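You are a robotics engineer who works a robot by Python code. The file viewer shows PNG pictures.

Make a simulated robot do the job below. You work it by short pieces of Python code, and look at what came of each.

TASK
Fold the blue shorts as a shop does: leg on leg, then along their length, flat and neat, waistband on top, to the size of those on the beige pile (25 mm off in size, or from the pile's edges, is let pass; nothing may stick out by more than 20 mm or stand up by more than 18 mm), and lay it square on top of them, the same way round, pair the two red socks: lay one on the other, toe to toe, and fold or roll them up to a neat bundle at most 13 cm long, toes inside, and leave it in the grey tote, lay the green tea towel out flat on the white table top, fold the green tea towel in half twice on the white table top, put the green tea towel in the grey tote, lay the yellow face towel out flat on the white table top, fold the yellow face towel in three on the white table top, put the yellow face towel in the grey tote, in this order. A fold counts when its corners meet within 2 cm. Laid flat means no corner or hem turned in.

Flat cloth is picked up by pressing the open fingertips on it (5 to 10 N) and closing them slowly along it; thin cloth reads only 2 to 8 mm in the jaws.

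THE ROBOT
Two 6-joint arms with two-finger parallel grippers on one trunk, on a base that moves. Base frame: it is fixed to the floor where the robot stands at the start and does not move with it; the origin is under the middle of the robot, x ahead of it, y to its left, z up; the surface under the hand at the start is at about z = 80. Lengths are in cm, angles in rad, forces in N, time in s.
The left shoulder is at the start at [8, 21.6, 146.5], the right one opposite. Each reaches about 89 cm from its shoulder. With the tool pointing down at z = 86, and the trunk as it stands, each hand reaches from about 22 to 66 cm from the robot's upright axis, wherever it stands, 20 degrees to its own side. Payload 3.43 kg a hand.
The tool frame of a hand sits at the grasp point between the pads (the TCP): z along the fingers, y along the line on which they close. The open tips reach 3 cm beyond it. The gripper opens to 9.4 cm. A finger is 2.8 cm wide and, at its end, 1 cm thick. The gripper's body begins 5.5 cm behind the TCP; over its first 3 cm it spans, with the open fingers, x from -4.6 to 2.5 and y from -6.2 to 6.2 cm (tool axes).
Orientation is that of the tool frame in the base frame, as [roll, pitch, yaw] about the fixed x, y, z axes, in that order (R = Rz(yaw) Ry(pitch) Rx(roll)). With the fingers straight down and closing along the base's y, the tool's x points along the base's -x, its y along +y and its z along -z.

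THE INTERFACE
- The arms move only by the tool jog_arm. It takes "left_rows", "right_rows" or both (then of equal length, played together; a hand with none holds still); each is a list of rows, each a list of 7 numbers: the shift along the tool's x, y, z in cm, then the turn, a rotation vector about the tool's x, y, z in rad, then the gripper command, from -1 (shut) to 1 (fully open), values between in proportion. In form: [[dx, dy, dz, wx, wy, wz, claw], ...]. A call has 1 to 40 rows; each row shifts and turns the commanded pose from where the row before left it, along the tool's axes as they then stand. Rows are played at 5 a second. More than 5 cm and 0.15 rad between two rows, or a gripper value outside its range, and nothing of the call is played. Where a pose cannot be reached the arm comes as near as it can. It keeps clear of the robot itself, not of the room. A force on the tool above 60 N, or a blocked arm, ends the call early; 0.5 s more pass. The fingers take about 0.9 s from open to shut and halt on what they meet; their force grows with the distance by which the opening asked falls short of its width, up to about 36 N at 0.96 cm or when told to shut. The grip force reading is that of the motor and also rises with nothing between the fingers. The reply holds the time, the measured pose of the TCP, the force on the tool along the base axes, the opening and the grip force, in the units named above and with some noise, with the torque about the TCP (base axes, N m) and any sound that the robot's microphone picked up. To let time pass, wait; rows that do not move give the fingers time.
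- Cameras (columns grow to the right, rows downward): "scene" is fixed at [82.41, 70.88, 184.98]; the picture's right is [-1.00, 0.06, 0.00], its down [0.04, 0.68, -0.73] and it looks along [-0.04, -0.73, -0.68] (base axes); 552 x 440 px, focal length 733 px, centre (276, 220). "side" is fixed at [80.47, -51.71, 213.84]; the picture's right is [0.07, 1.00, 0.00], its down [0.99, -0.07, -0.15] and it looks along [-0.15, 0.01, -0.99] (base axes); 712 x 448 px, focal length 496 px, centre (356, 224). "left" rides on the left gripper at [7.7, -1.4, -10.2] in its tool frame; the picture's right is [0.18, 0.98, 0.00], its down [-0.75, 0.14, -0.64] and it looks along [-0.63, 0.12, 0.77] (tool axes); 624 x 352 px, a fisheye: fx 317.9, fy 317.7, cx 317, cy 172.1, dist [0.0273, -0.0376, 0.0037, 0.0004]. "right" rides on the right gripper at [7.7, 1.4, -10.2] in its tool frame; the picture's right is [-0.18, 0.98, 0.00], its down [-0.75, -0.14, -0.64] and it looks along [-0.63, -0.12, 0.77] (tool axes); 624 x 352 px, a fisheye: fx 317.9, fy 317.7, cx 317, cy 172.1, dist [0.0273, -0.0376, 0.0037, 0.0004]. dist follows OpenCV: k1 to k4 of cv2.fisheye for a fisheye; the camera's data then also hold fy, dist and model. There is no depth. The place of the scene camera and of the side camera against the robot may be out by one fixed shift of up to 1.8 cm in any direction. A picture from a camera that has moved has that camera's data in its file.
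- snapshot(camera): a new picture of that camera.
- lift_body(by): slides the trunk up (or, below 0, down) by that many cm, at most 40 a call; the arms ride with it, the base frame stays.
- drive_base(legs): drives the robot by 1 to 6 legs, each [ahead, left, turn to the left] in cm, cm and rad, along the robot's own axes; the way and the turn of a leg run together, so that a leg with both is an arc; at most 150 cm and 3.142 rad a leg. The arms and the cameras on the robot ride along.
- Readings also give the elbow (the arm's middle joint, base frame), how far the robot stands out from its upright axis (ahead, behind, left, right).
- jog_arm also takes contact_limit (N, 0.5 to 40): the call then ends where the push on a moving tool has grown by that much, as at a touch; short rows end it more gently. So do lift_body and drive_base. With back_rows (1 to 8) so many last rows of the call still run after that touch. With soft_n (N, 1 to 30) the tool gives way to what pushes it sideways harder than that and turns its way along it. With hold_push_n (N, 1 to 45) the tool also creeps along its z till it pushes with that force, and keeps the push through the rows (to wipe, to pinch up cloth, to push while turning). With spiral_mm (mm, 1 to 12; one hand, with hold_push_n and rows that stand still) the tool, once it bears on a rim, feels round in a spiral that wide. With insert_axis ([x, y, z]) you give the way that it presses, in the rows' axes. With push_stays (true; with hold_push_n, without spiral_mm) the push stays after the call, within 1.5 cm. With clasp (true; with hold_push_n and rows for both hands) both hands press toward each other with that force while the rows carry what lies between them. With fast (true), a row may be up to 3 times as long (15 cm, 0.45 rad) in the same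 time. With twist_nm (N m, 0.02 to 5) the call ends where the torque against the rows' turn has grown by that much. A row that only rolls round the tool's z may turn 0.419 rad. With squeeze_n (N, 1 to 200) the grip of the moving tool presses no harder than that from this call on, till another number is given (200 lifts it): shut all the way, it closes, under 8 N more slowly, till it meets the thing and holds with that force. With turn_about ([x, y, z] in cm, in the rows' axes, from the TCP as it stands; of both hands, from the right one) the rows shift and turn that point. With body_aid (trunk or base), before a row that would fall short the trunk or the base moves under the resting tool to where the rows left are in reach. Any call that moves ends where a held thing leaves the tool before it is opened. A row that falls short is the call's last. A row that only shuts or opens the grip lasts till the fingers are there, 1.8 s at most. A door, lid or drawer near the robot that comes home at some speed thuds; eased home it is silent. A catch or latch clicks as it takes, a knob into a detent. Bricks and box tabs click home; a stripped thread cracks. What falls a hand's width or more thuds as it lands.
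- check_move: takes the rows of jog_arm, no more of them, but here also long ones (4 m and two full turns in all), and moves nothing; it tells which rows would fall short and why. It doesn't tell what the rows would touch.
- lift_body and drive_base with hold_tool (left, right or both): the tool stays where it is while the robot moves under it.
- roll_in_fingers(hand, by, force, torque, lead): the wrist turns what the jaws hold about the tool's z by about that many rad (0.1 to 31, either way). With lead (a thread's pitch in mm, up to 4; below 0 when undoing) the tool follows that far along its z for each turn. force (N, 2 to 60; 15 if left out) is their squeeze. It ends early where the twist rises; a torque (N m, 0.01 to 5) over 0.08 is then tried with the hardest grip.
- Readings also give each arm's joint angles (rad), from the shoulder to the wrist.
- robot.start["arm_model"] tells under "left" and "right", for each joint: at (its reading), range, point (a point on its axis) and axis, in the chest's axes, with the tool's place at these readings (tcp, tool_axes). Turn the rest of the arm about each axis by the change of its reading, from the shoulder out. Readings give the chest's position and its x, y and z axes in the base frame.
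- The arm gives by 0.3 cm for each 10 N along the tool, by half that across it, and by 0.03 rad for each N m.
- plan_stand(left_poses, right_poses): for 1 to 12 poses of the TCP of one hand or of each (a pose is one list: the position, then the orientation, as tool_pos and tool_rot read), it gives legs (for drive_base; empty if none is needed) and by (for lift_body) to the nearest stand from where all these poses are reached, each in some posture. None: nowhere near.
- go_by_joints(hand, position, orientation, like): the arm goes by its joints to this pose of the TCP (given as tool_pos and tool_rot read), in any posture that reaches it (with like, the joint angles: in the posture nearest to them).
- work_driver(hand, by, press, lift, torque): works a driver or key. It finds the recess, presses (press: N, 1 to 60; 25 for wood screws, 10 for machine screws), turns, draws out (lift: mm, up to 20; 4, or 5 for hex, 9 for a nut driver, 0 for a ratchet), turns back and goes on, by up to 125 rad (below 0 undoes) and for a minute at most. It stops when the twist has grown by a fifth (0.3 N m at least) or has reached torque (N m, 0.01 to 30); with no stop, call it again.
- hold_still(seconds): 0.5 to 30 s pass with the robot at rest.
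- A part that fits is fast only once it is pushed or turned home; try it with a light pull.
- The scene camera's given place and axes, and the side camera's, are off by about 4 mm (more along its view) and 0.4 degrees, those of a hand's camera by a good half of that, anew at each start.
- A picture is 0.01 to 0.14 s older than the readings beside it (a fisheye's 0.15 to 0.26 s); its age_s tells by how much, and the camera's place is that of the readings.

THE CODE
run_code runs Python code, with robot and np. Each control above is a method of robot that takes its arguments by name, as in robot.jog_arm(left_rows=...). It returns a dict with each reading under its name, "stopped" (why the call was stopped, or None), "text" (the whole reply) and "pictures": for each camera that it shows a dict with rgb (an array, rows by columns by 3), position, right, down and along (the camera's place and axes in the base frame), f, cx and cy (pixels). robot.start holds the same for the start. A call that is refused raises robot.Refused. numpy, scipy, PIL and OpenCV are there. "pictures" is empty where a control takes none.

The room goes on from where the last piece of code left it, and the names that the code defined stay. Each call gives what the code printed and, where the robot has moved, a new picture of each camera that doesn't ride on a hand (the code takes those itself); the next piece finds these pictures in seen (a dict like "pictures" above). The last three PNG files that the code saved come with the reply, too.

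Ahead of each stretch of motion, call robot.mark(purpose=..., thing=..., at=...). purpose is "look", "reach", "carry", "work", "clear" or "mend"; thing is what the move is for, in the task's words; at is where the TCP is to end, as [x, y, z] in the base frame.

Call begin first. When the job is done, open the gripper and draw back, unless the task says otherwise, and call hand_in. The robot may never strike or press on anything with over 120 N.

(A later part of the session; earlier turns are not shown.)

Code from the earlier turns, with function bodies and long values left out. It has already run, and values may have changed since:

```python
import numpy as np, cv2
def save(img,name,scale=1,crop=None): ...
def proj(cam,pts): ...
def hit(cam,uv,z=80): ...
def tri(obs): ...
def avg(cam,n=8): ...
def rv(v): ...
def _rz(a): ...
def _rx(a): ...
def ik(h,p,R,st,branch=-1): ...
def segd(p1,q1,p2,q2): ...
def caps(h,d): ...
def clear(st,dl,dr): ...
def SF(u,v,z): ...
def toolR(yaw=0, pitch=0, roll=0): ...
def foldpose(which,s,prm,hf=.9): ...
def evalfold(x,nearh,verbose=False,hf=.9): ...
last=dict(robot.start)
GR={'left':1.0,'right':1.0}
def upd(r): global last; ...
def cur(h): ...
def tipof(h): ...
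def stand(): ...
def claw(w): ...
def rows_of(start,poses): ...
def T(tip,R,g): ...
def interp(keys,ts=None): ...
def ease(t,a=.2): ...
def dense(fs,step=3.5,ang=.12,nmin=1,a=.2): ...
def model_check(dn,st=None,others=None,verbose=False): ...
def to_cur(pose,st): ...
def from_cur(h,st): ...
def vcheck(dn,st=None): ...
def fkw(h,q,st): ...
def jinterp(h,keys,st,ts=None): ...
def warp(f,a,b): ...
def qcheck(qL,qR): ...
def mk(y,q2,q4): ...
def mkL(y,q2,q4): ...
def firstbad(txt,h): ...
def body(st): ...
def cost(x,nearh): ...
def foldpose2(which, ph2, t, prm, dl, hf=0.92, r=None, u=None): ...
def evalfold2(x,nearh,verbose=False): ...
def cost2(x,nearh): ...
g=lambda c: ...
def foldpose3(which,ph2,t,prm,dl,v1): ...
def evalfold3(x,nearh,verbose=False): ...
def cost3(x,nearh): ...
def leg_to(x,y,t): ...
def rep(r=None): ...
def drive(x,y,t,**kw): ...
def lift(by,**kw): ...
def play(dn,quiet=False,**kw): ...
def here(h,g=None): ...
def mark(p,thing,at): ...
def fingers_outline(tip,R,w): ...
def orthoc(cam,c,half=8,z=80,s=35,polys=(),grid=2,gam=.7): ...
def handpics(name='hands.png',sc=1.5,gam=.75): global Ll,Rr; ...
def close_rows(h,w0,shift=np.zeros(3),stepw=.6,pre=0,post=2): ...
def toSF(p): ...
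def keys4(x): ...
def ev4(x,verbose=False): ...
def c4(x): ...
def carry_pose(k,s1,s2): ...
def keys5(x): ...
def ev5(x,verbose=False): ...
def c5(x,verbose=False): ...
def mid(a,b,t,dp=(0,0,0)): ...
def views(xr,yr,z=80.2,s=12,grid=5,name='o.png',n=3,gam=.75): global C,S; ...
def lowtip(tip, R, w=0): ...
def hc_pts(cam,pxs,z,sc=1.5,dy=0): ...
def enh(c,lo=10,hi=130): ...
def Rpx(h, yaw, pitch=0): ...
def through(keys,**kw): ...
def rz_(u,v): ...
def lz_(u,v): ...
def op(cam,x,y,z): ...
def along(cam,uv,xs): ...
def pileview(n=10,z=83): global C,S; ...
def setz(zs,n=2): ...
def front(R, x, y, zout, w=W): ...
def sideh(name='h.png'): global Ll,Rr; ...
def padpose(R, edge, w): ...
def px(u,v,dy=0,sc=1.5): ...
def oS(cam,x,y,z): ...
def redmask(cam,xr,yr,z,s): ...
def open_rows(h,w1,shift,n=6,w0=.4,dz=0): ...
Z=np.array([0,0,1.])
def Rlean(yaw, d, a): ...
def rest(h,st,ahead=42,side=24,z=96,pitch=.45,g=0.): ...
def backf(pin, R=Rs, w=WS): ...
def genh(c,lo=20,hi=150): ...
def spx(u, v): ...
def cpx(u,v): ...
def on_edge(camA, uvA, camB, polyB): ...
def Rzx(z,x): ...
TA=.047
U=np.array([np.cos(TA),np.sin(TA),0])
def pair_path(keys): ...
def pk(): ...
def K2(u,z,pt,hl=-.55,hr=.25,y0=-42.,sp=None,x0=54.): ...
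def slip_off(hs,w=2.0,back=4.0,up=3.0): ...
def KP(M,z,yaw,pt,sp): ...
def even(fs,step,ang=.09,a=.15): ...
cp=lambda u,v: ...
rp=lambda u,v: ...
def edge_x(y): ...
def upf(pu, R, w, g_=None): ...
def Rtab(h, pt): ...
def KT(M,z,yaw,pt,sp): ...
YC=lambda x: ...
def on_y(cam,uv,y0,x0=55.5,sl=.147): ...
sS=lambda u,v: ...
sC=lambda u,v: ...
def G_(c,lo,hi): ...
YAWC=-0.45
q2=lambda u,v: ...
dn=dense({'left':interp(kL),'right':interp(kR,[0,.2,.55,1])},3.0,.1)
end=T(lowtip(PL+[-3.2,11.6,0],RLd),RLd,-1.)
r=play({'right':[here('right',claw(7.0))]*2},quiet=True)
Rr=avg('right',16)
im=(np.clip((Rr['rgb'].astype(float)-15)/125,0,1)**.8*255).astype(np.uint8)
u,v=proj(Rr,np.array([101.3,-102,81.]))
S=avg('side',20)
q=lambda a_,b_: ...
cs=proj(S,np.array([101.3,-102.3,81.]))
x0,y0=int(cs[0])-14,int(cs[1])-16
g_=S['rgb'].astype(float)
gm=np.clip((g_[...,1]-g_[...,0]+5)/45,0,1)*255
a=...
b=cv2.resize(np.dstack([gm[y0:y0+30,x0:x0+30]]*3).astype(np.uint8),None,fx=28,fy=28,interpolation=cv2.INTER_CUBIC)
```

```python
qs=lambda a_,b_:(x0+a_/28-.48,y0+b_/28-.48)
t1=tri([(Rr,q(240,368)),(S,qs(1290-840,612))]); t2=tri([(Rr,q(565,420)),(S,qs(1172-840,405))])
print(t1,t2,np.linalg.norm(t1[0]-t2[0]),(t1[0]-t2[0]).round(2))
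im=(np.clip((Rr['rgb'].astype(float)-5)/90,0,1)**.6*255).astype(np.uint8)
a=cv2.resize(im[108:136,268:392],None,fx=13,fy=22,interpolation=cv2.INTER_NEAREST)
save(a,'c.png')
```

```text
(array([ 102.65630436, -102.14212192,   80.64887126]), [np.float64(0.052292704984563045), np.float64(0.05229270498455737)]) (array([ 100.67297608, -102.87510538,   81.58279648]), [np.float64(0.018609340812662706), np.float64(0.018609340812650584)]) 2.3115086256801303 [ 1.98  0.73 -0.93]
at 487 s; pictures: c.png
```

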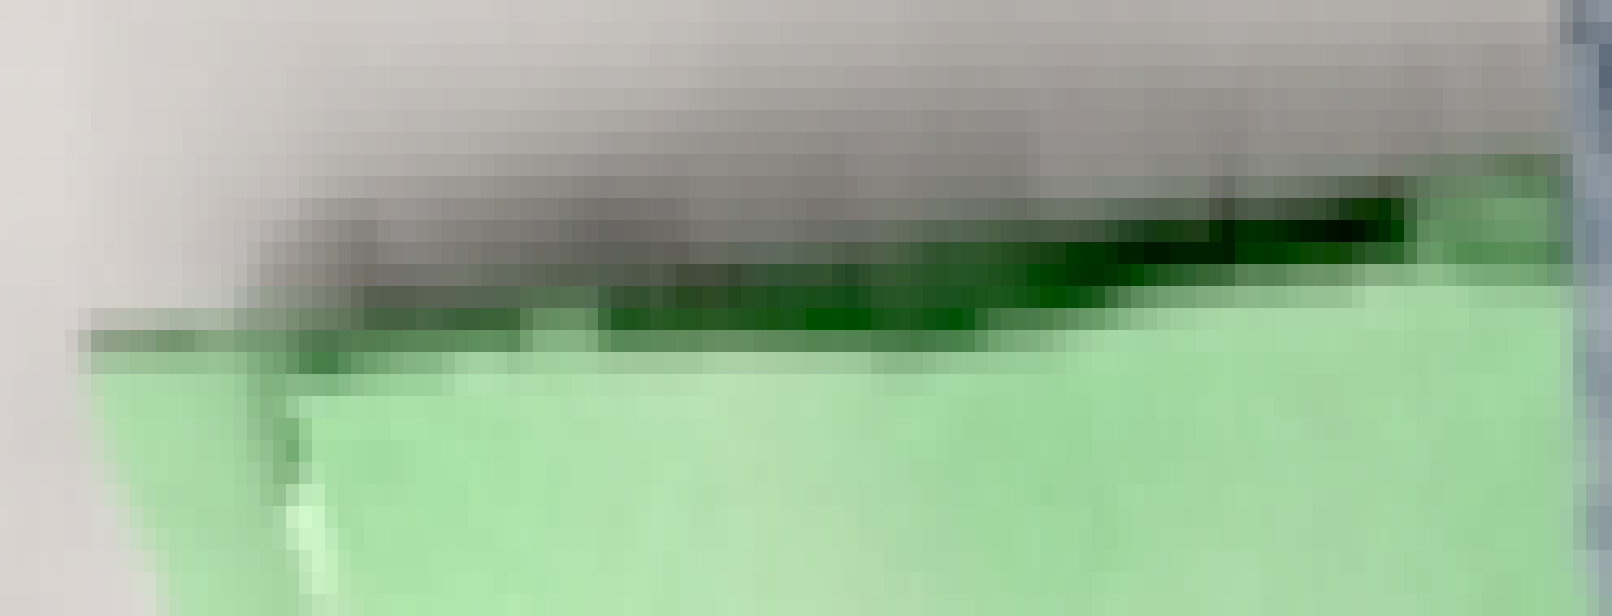

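```python
p,R=cur('left'); n=5
o=[(p+np.array([-.2,2.7,0])*float(ease(i/n,.3)),R,-1.) for i in range(1,n+1)]
mark('mend','green tea towel',o[-1][0])
r=play({'left':o},hold_push_n=4.5)
views((72,110),(-120,-74),81,18,5,n=4)
```

```text
t 488.7 stopped: None | stand [ 25.82 -91.45  -0.1  130.03]
  left tip [ 91.08 -81.43  80.95] F [0.2, -3.3, 5.7] w 0.0 ff 28.1 q [-0.06  0.41  0.    1.44  0.09 -1.55 -1.83]
  right tip [  95.96 -109.93   87.27] F [-0.3, -0.5, 0.0] w 6.97 ff 0.0 q [-0.04  0.74  0.    1.05  0.3  -1.57 -1.6 ]
  >> left joints allow a turn about the tool's z of [1.047, -4.712]
  err {'left': array([-0.07,  0.06,  0.01])}
at 489 s; pictures: scene, side, o.png
```

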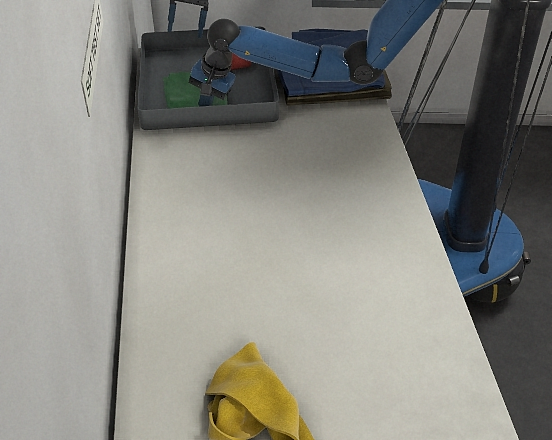

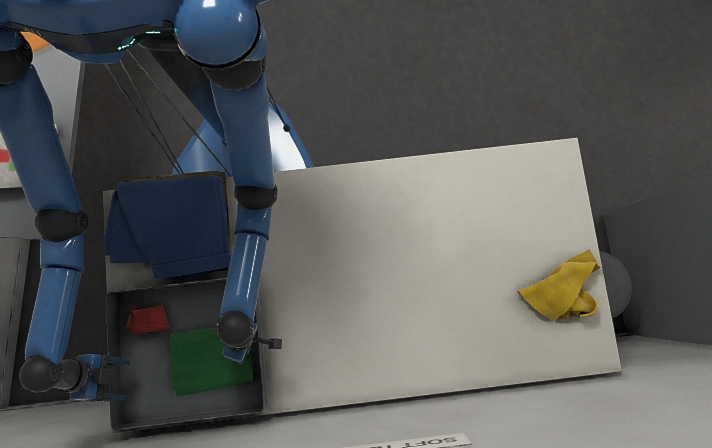

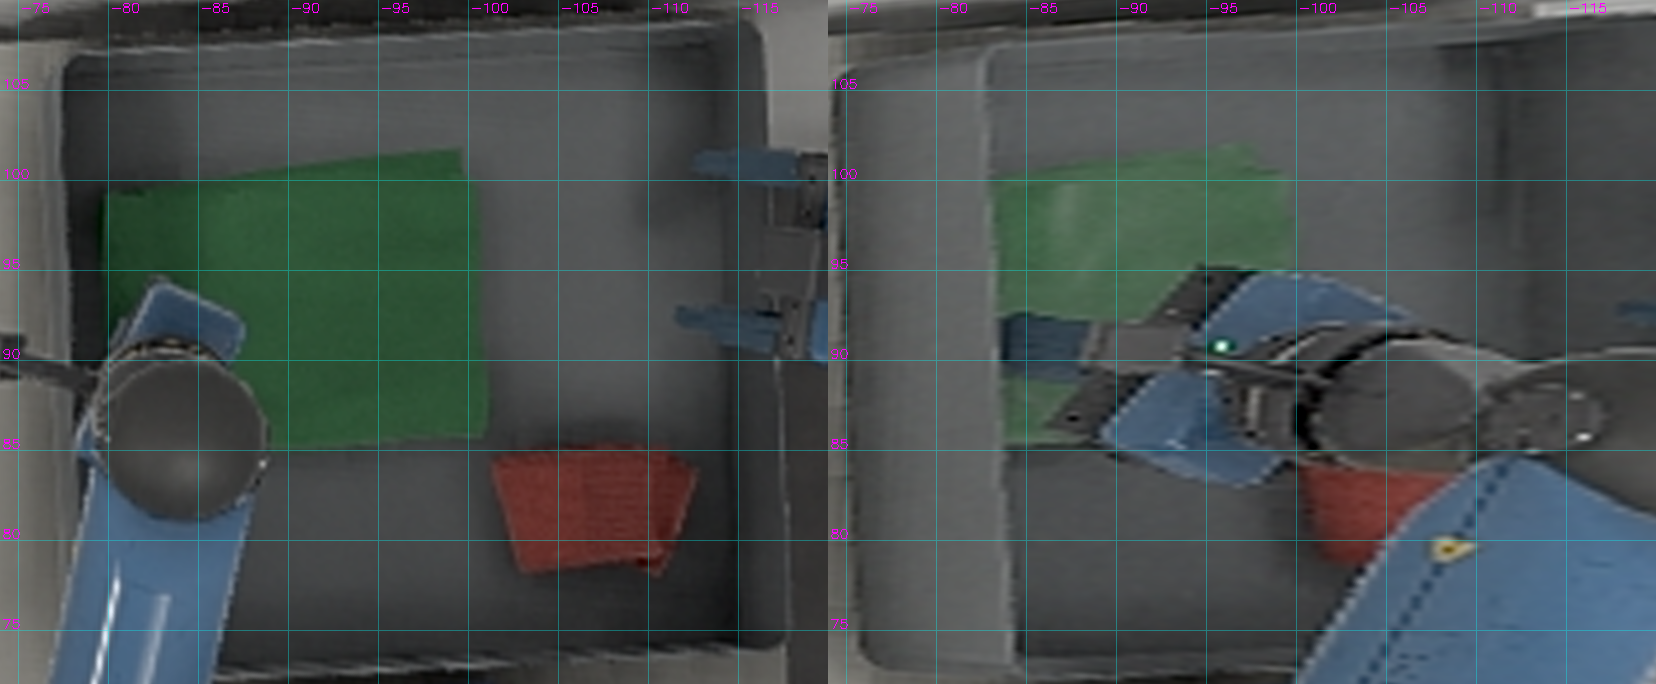

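```python
RD=Rpx('right',TA,.1); gD=claw(2.8)
b=here('right')
kR=[b,T([92.5,-102,85.5],rv(U*.1)@Rpx('right',TA,.15),claw(3.6)),T([90.5,-97.4,83.2],RD,gD),T([90.3,-97,81.55],RD,gD)]
dn=dense({'right':interp(kR)},2.8,.1)
print(len(dn['right']),model_check(dn))
mark('mend','green tea towel',[81.8,-96.7,84])
r=play(dn)
if not r['stopped']:
    n=10; d={}
    for h in ('left','right'):
        p,R=cur(h); d[h]=[(p,R,GR[h])]*6+[(p+np.array([-8.5,.3,0])*float(ease(i/n,.25)),R,GR[h]) for i in range(1,n+1)]
    print(model_check(d))
    r=play(d,hold_push_n=4.5)
handpics(); views((68,106),(-120,-74),81,18,5,n=4)
```

```text
9 ((np.float64(0.36), 'right', 5, array([-0.32,  0.71,  0.  ,  1.07,  0.03, -1.65, -1.39]), np.float64(-6.0)), (np.float64(6.3), 'Lelbow-table', 8))
t 490.9 stopped: None | stand [ 25.83 -91.45  -0.1  130.03]
  left tip [ 91.09 -81.41  80.95] F [0.3, -3.1, 5.8] w 0.0 ff 28.0 q [-0.06  0.41  0.    1.44  0.09 -1.55 -1.83]
  right tip [ 90.33 -97.01  81.48] F [-0.6, -0.6, 0.6] w 2.88 ff 0.1 q [-0.38  0.72  0.    0.96 -0.03 -1.58 -1.32]
  >> right joints allow a turn about the tool's z of [4.189, -1.571]
  err {'right': array([ 0.03,  0.  , -0.08])}
((np.float64(0.24), 'right', 15, array([-0.44,  0.45,  0.  ,  1.41, -0.03, -1.77, -1.28]), np.float64(-11.8)), (np.float64(3.1), 'Lelbow-table', 15))
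t 494.5 stopped: None | stand [ 25.74 -91.43  -0.1  130.03]
  left tip [ 82.82 -81.08  80.94] F [4.8, 0.0, 13.9] w 0.0 ff 28.0 q [-0.08  0.18  0.    1.76  0.08 -1.64 -1.8 ]
  right tip [ 81.99 -96.71  81.05] F [1.9, -0.2, 7.2] w 2.75 ff 0.0 q [-0.44  0.46  0.    1.4  -0.04 -1.75 -1.28]
  >> left joints allow a turn about the tool's z of [1.047, -4.712]
  >> right joints allow a turn about the tool's z of [4.189, -1.571]
  err {'left': array([ 0.2 ,  0.03, -0.02]), 'right': array([ 0.15,  0.  , -0.43])}
at 495 s; pictures: scene, side, hands.png, o.png
```

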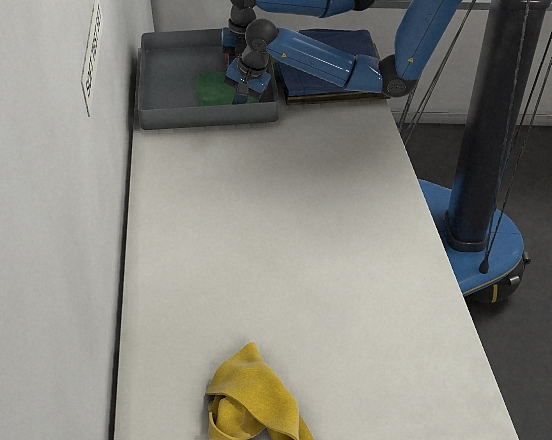

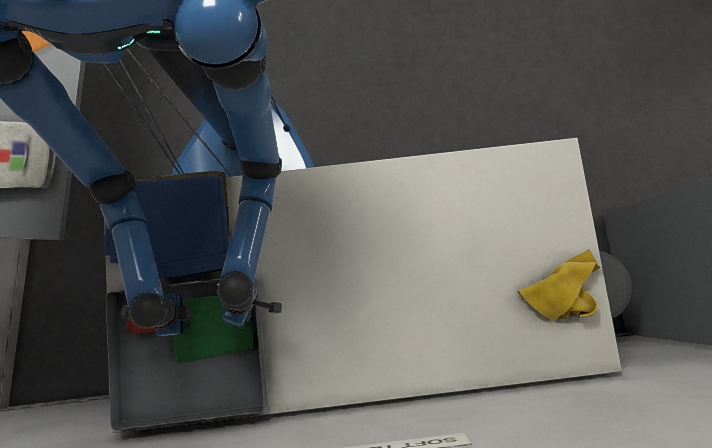

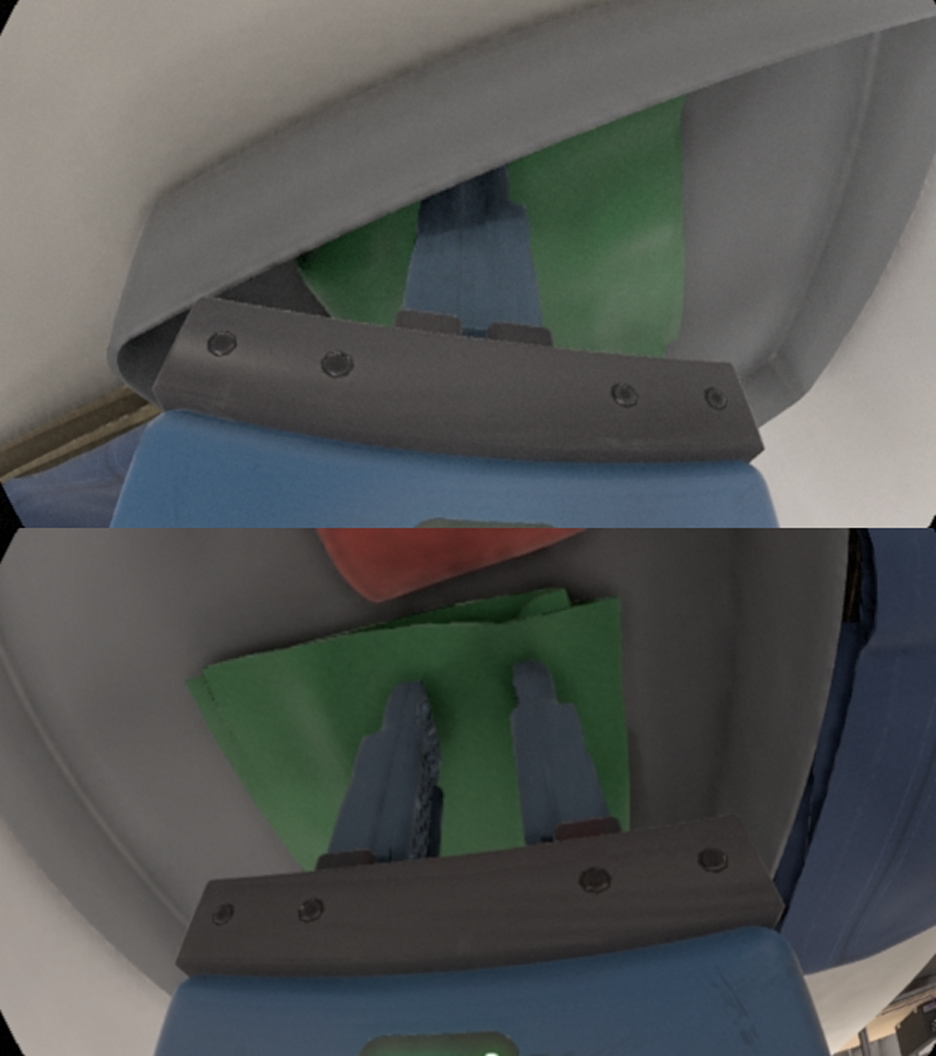

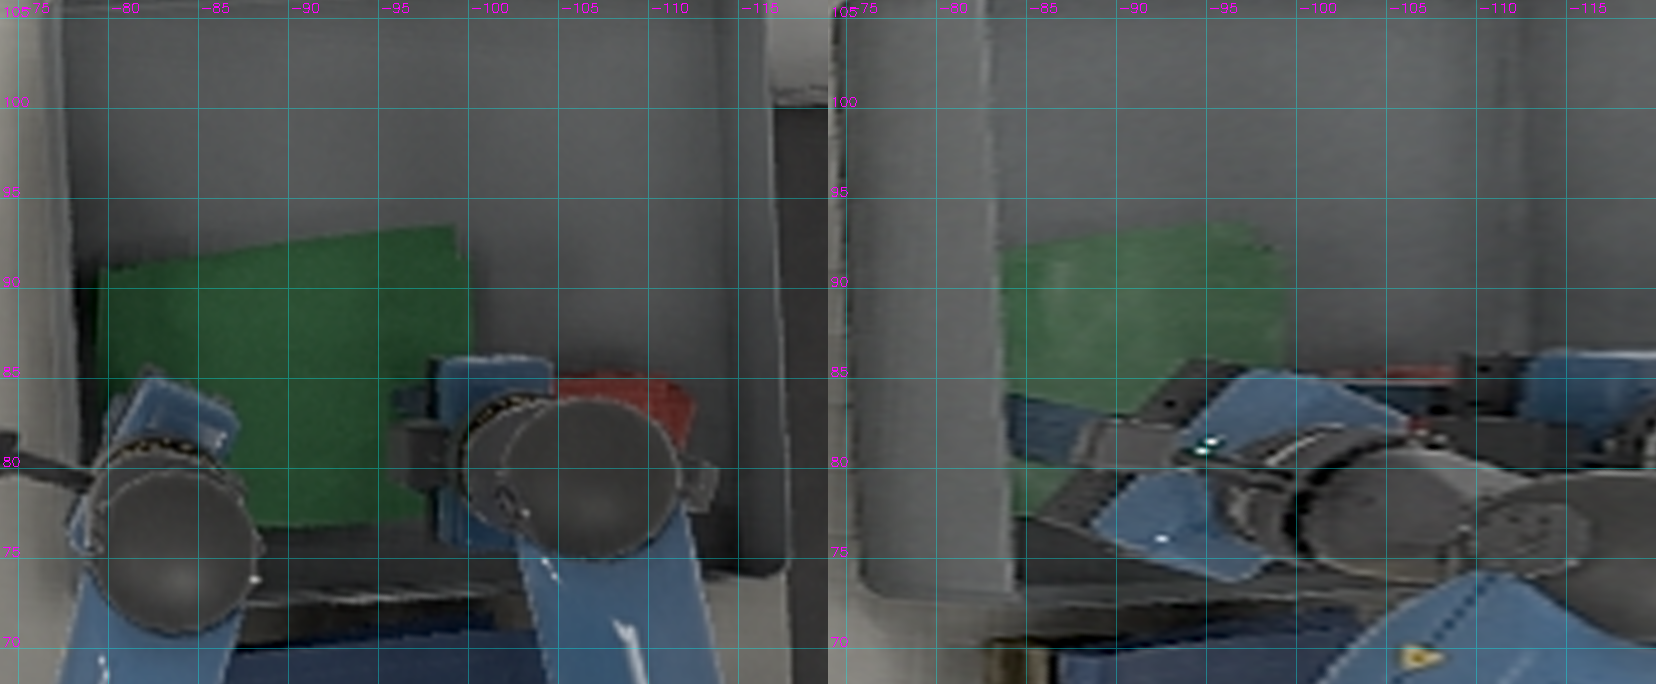

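```python
print(last['left_elbow'],last['right_elbow'])
Rr=avg('right',16); S=avg('side',16)
im=(np.clip((Rr['rgb'].astype(float)-15)/95,0,1)**.8*255).astype(np.uint8)
save(im,'c.png',5,(110,20,430,150))
save(im,'c2.png',18,(115,75,195,140))
print(Rr['position'])
```

```text
[45.9, -72.5, 95.1] [49.9, -107.2, 99.1]
[  79.48 -104.47   94.1 ]
at 495 s; pictures: c.png, c2.png
```

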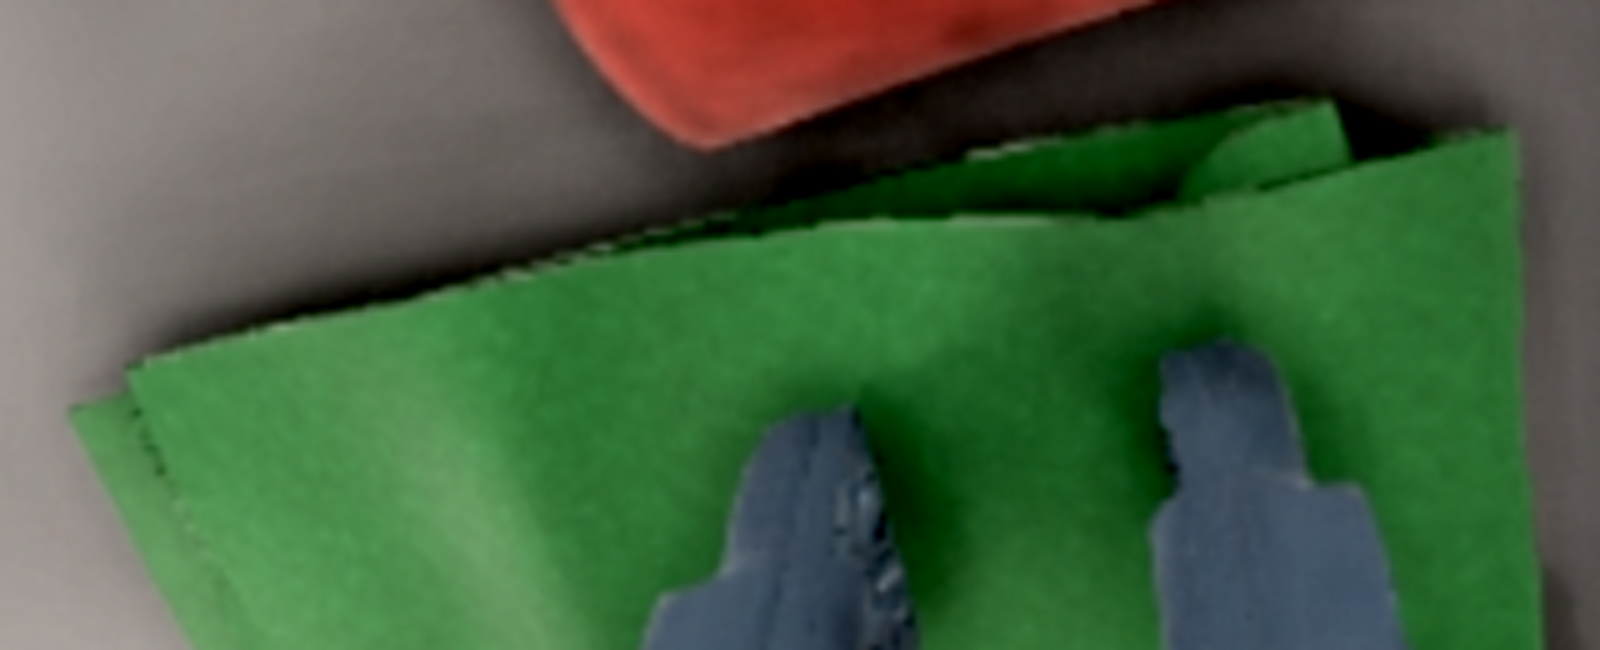

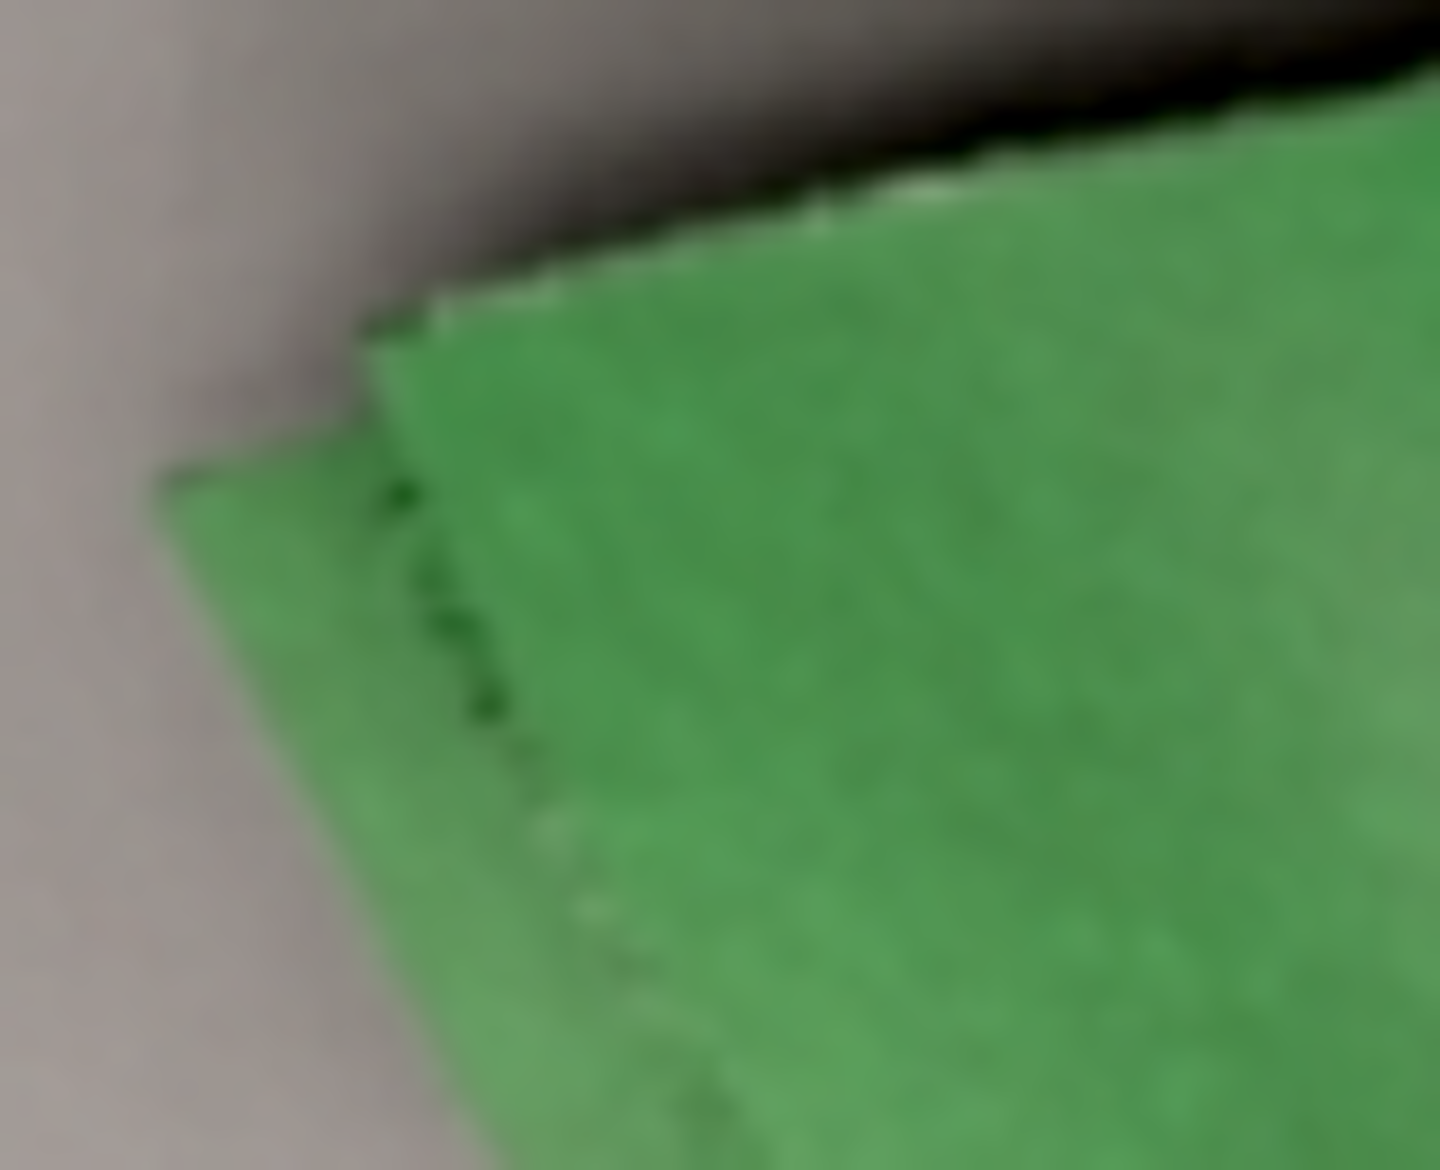

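```python
q=lambda a_,b_:(115+a_/18-.47,75+b_/18-.47)
for n,uv,zs in (('tab',q(152,485),(80.4,80.65,80.9)),('top',q(360,330),(80.8,81.1,81.4,81.7))):
    print(n,[hit(Rr,uv,z).round(2) for z in zs])
cs=proj(S,np.array([92.6,-99.6,81.])); x0,y0=int(cs[0])-14,int(cs[1])-16
g_=S['rgb'].astype(float); gm=np.clip((g_[...,1]-g_[...,0]+5)/45,0,1)*255
a=cv2.resize(np.clip((g_[y0:y0+30,x0:x0+30]-25)*3,0,255).astype(np.uint8),None,fx=28,fy=28,interpolation=cv2.INTER_CUBIC)
b=cv2.resize(np.dstack([gm[y0:y0+30,x0:x0+30]]*3).astype(np.uint8),None,fx=28,fy=28,interpolation=cv2.INTER_CUBIC)
save(np.hstack([a,b]),'c.png'); print(x0,y0)
```

```text
tab [array([ 93.39, -99.04,  80.4 ]), array([ 93.14, -99.14,  80.65]), array([ 92.89, -99.24,  80.9 ])]
top [array([ 91.85, -99.56,  80.8 ]), array([ 91.57, -99.67,  81.1 ]), array([ 91.29, -99.78,  81.4 ]), array([ 91.01, -99.89,  81.7 ])]
161 343
at 495 s; pictures: c.png
```

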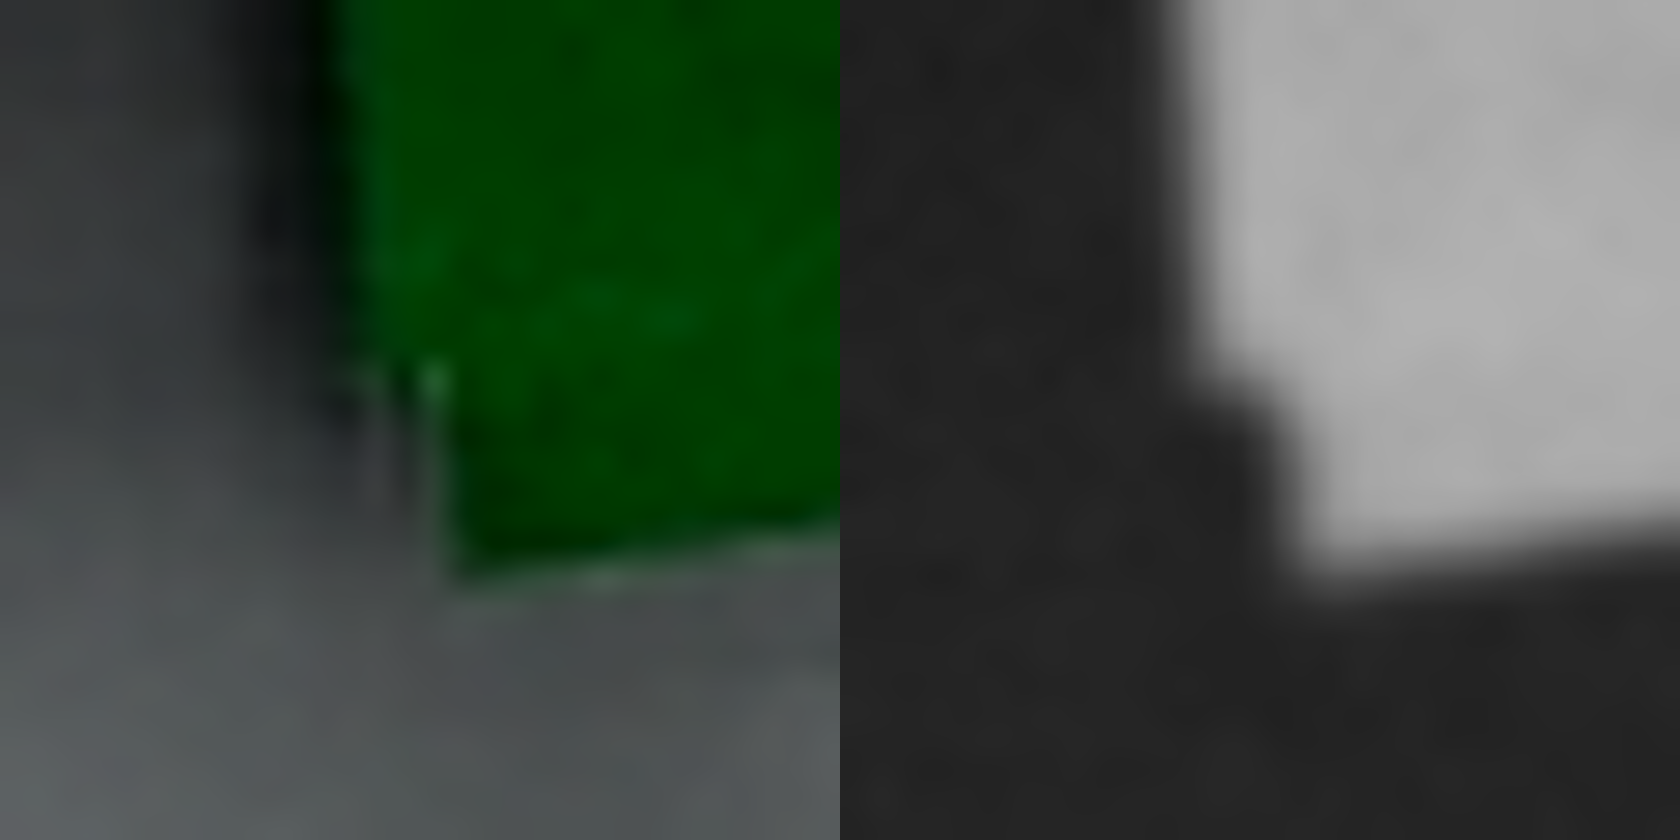

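```python
a=here('left'); b=here('right')
S3=np.array([5,-16,TA,138.])
hovL=to_cur(T([70.5,12.0,99],Rpx('left',YAWC+.15,.3),claw(3.6)),S3)
kL=[a,(a[0]+Z*2.5,a[1],-1.),(a[0]+np.array([3,.8,7.5]),a[1],claw(1.5)),hovL]
hR=T([91.8,-98.2,86.0],Rpx('right',.11,.08),claw(2.8))
kR=[b,(b[0]+Z*2.2+U*.3,b[1],b[2]),mid(b,hR,.55,(0,0,2)),hR]
dn=dense({'left':interp(kL,[0,.2,.55,1]),'right':interp(kR,[0,.2,.6,1])},3.2,.1)
print(len(dn['left']),model_check(dn)); print([(k[0]+3*k[1][:,2]).round(1) for k in dn['left']])
st2=stand().copy(); st2[2]=.07
RN=Rpx('right',.11,-.12)
print(model_check({'right':[T([92.6,-98.2,80.6],RN,0)]},st2,others={'left':(hovL[0]+[-4,11,0],hovL[1])}))
```

```text
12 ((np.float64(0.16), 'left', 7, array([-0.01,  0.4 ,  0.  ,  1.74,  0.1 , -1.84, -1.85]), np.float64(-18.8)), (np.float64(3.1), 'Lelbow-table', 0))
[array([ 82.8, -81.1,  81.2]), array([ 82.8, -81.1,  82. ]), array([ 82.8, -81.1,  83.3]), array([ 83.1, -81. ,  84.8]), array([ 84. , -80.8,  86.5]), array([ 85.2, -80.5,  87.9]), array([ 86.5, -80. ,  88.9]), array([ 88.2, -78.8,  89.7]), array([ 90.2, -77.1,  90.4]), array([ 92.4, -75. ,  90.8]), array([ 94. , -73.6,  91. ]), array([ 94.6, -73.1,  91. ])]
((np.float64(0.11), 'right', 0, array([-0.17,  0.89,  0.  ,  0.59,  0.02, -1.61, -1.44]), np.float64(-1.1)), (np.float64(10.0), 'Lelbow-table', 0))
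at 495 s; pictures: none, as the robot has not moved
```

```python
mark('mend','green tea towel',hR[0])
r=play(dn)
if not r['stopped']:
    r=upd(robot.drive_base(legs=[[0,0,0.21]],hold_tool='right')); rep(r)
Rr=avg('right',16); S=avg('side',8)
im=(np.clip((Rr['rgb'].astype(float)-15)/105,0,1)**.8*255).astype(np.uint8)
save(im,'c.png',4,(200,0,560,200))
u,v=proj(Rr,np.array([92.3,-99.3,81.])); print(u,v)
save(im,'c2.png',16,(int(u-40),max(0,int(v-30)),int(u+50),int(v+30)))
```

```text
t 497.8 stopped: None | stand [ 25.94 -91.4   -0.1  130.03]
  left tip [ 94.57 -73.21  90.2 ] F [-0.4, 0.8, -1.6] w 3.5 ff 0.0 q [ 0.1   0.57  0.    1.48  0.12 -1.78 -1.98]
  right tip [ 91.81 -98.18  85.58] F [-2.0, -0.2, 0.6] w 2.79 ff 0.0 q [-0.35  0.78  0.    0.97 -0.01 -1.67 -1.43]
  >> left joints allow a turn about the tool's z of [0.873, -4.887]
  >> right joints allow a turn about the tool's z of [4.363, -1.571]
  err {'left': array([ 0.04, -0.19, -0.82]), 'right': array([ 0.01,  0.02, -0.42])}
t 500.0 stopped: None | stand [ 25.92 -91.38   0.12 130.03]
  left tip [ 89.25 -59.31  90.2 ] F [-0.5, 0.8, -1.7] w 3.5 ff 0.0 q [ 0.1   0.57  0.    1.48  0.12 -1.78 -1.98]
  right tip [ 91.75 -98.18  85.62] F [0.2, 1.4, -0.7] w 2.79 ff 0.0 q [-0.13  0.61  0.    1.28 -0.01 -1.81 -1.44]
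313.03524974290406 64.64277274816804
at 500 s; pictures: scene, side, c.png, c2.png
```

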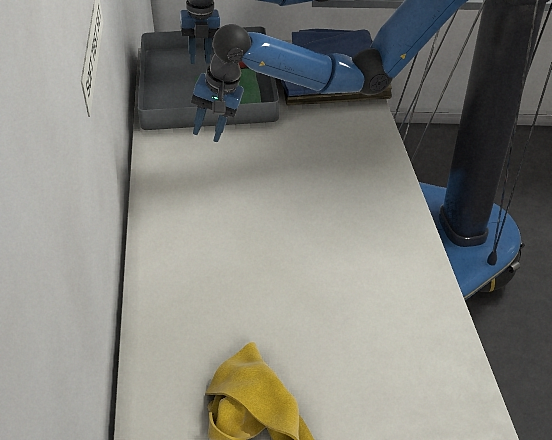

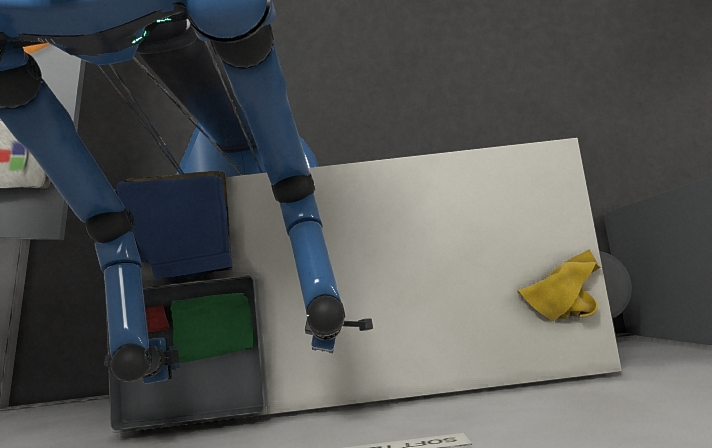

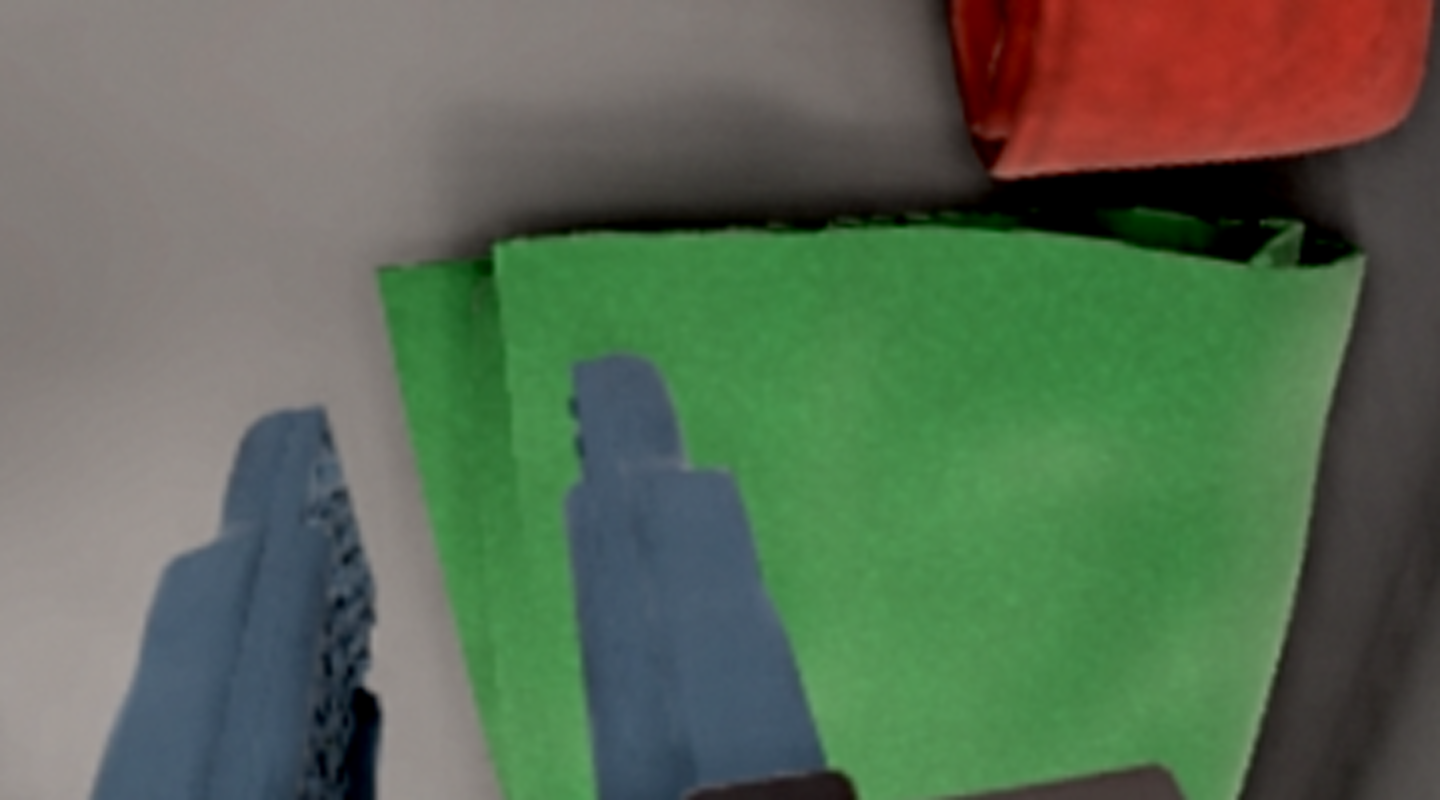

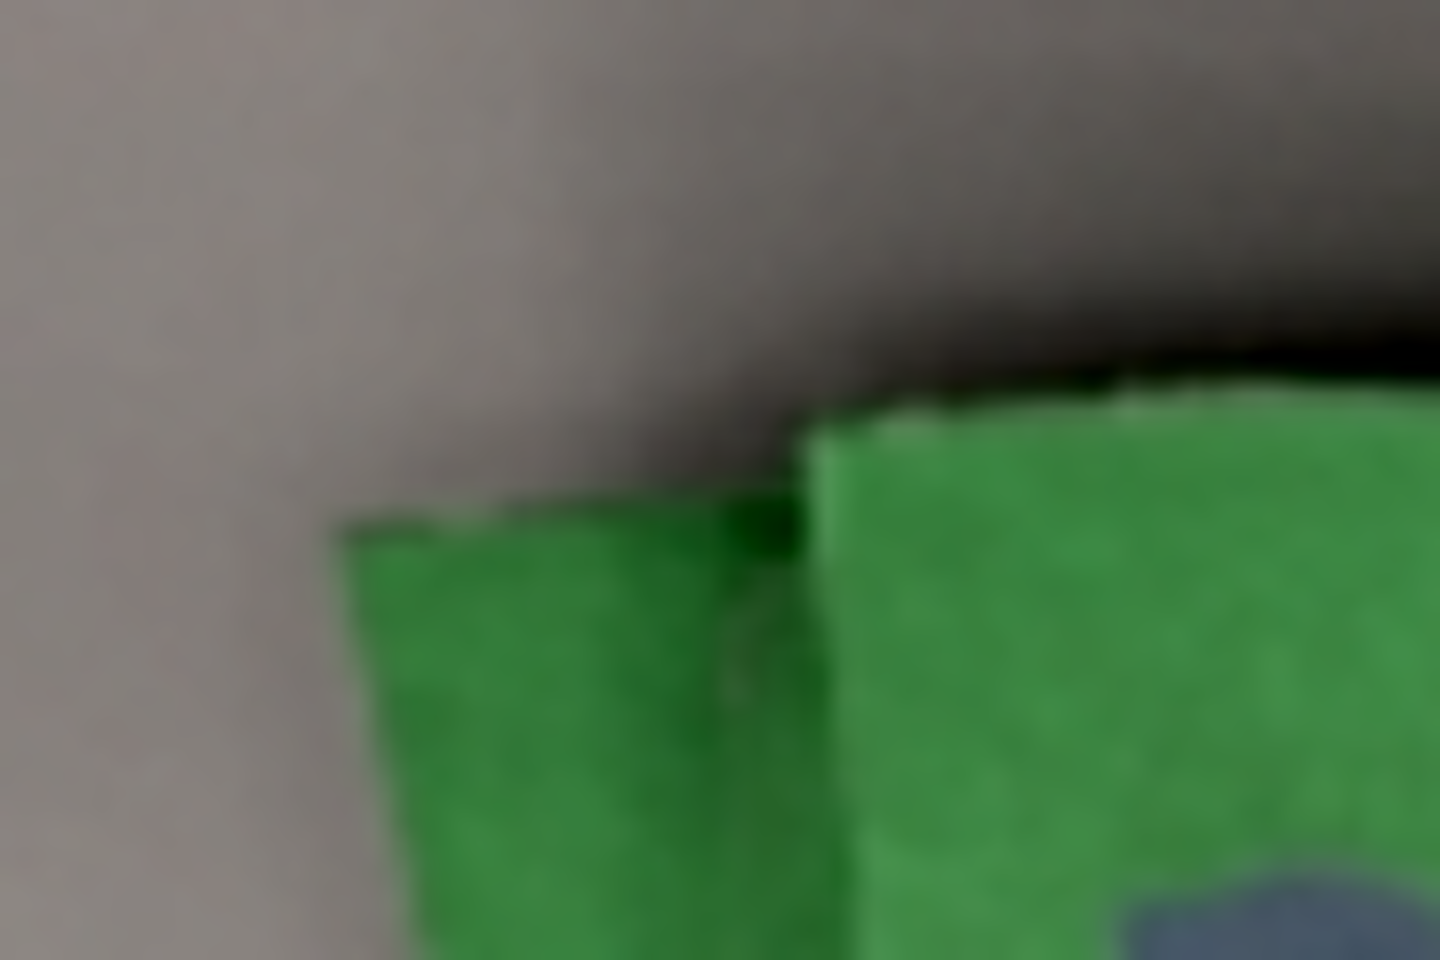

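```python
q=lambda a_,b_:(int(u-40)+a_/16-.47,max(0,int(v-30))+b_/16-.47)
for n,uv,zs in (('tab',q(335,525),(80.4,80.65)),('tab2',q(415,940),(80.4,80.65)),('top',q(803,420),(80.9,81.2,81.5)),('top2',q(855,940),(80.9,81.2)),('2nd',q(735,590),(80.8,81.2))):
    print(n,[hit(Rr,uv,z).round(2) for z in zs])
```

```text
tab [array([ 93.58, -99.02,  80.4 ]), array([ 93.54, -99.11,  80.65])]
tab2 [array([ 93.46, -97.21,  80.4 ]), array([ 93.41, -97.33,  80.65])]
top [array([ 91.72, -99.55,  80.9 ]), array([ 91.69, -99.66,  81.2 ]), array([ 91.66, -99.77,  81.5 ])]
top2 [array([ 91.65, -97.39,  80.9 ]), array([ 91.63, -97.54,  81.2 ])]
2nd [array([ 92.03, -98.83,  80.8 ]), array([ 91.98, -99.  ,  81.2 ])]
at 500 s; pictures: none, as the robot has not moved
```

```python
RN=Rpx('right',.05,-.12); gN=claw(2.7)
b=here('right'); e=T([93.15,-98.0,81.35],RN,gN)
dn=dense({'right':interp([b,T([92.9,-98.0,83.2],Rpx('right',.06,-.08),gN),e])},1.5,.07)
print(len(dn['right']),model_check(dn))
mark('mend','green tea towel',e[0])
r=play(dn)
Rr=avg('right',6); im=(np.clip((Rr['rgb'].astype(float)-15)/105,0,1)**.8*255).astype(np.uint8); save(im,'c.png',5,(200,30,460,180))
```

```text
5 ((np.float64(0.2), 'right', 0, array([-0.13,  0.64,  0.  ,  1.22, -0.01, -1.81, -1.43]), np.float64(-8.3)), (np.float64(9.6), 'Lelbow-table', 4))
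t 501.6 stopped: None | stand [ 25.91 -91.41   0.12 130.03]
  left tip [ 89.26 -59.34  90.2 ] F [-0.6, 0.9, -1.8] w 3.5 ff 0.0 q [ 0.1   0.57  0.    1.48  0.12 -1.78 -1.98]
  right tip [ 93.18 -98.05  81.4 ] F [-0.7, -0.1, -0.9] w 2.79 ff 0.1 q [-0.12  0.84  0.    0.72  0.02 -1.68 -1.39]
  >> right joints allow a turn about the tool's z of [4.363, -1.571]
  err {'right': array([ 0.02, -0.05,  0.05])}
at 502 s; pictures: scene, side, c.png
```

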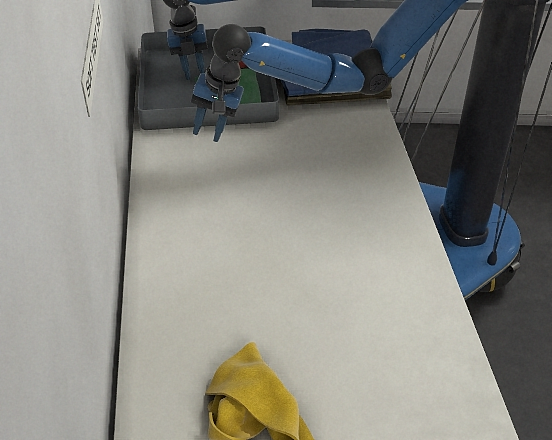

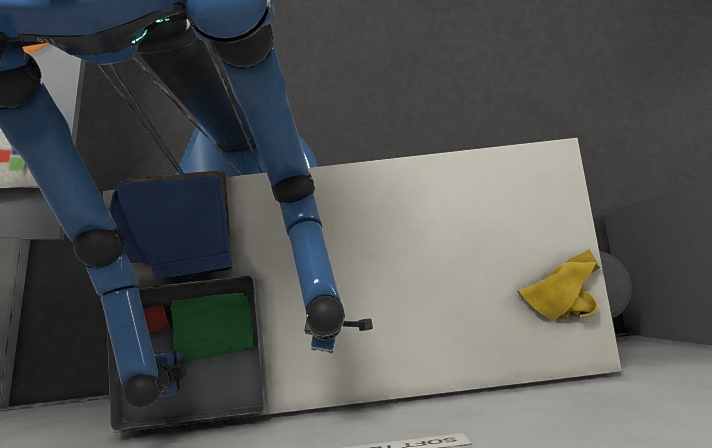

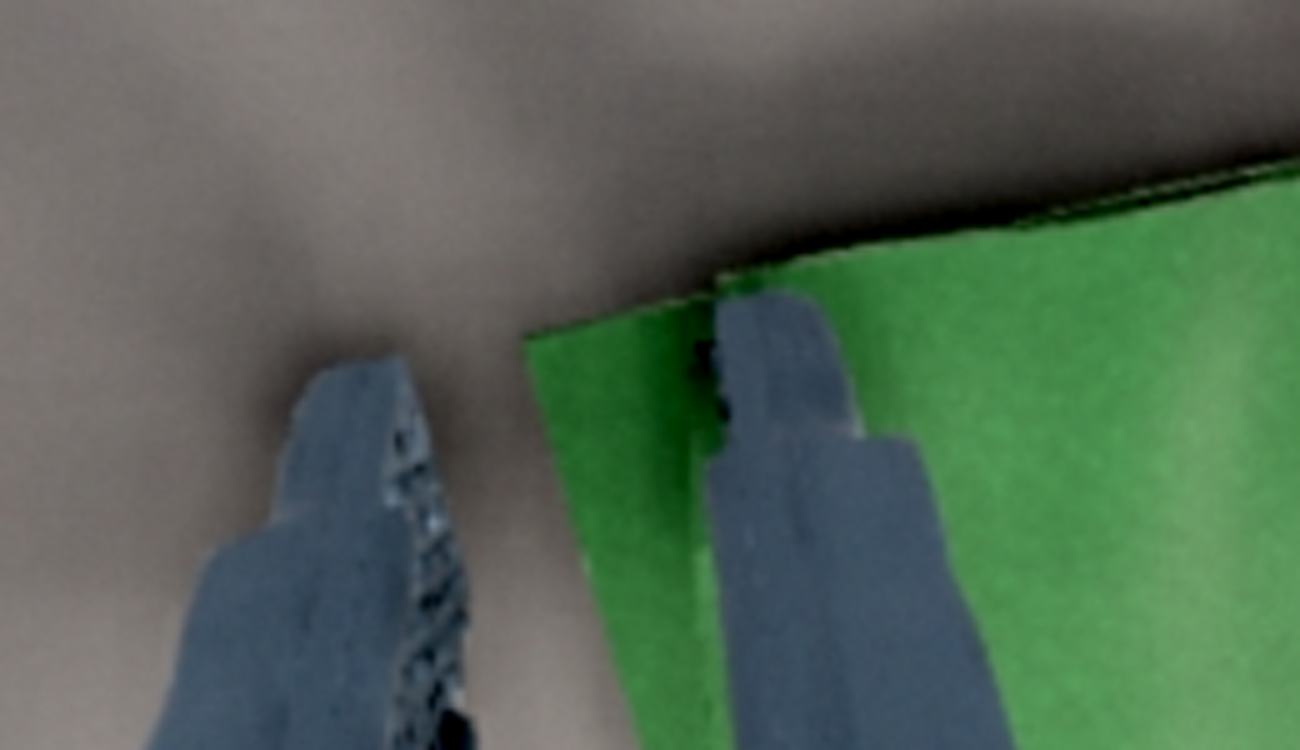

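```python
mark('mend','green tea towel',cur('right')[0]-U*1.2)
r=play({'right':close_rows('right',2.7,-U*1.3,.45,pre=6,post=2)},hold_push_n=7)
Rr=avg('right',6); im=(np.clip((Rr['rgb'].astype(float)-15)/105,0,1)**.8*255).astype(np.uint8); save(im,'c.png',5,(200,30,460,180))
```

```text
t 505.0 stopped: None | stand [ 25.86 -91.39   0.12 130.02]
  left tip [ 89.23 -59.33  90.22] F [-0.3, 0.8, -0.8] w 3.5 ff 0.0 q [ 0.1   0.57  0.    1.48  0.12 -1.78 -1.98]
  right tip [ 92.02 -98.07  80.82] F [1.8, -0.4, 6.2] w 0.0 ff 28.2 q [-0.12  0.78  0.    0.82  0.02 -1.71 -1.39]
  >> right joints allow a turn about the tool's z of [4.363, -1.571]
  err {'right': array([ 0.01,  0.03, -0.58])}
at 505 s; pictures: scene, side, c.png
```

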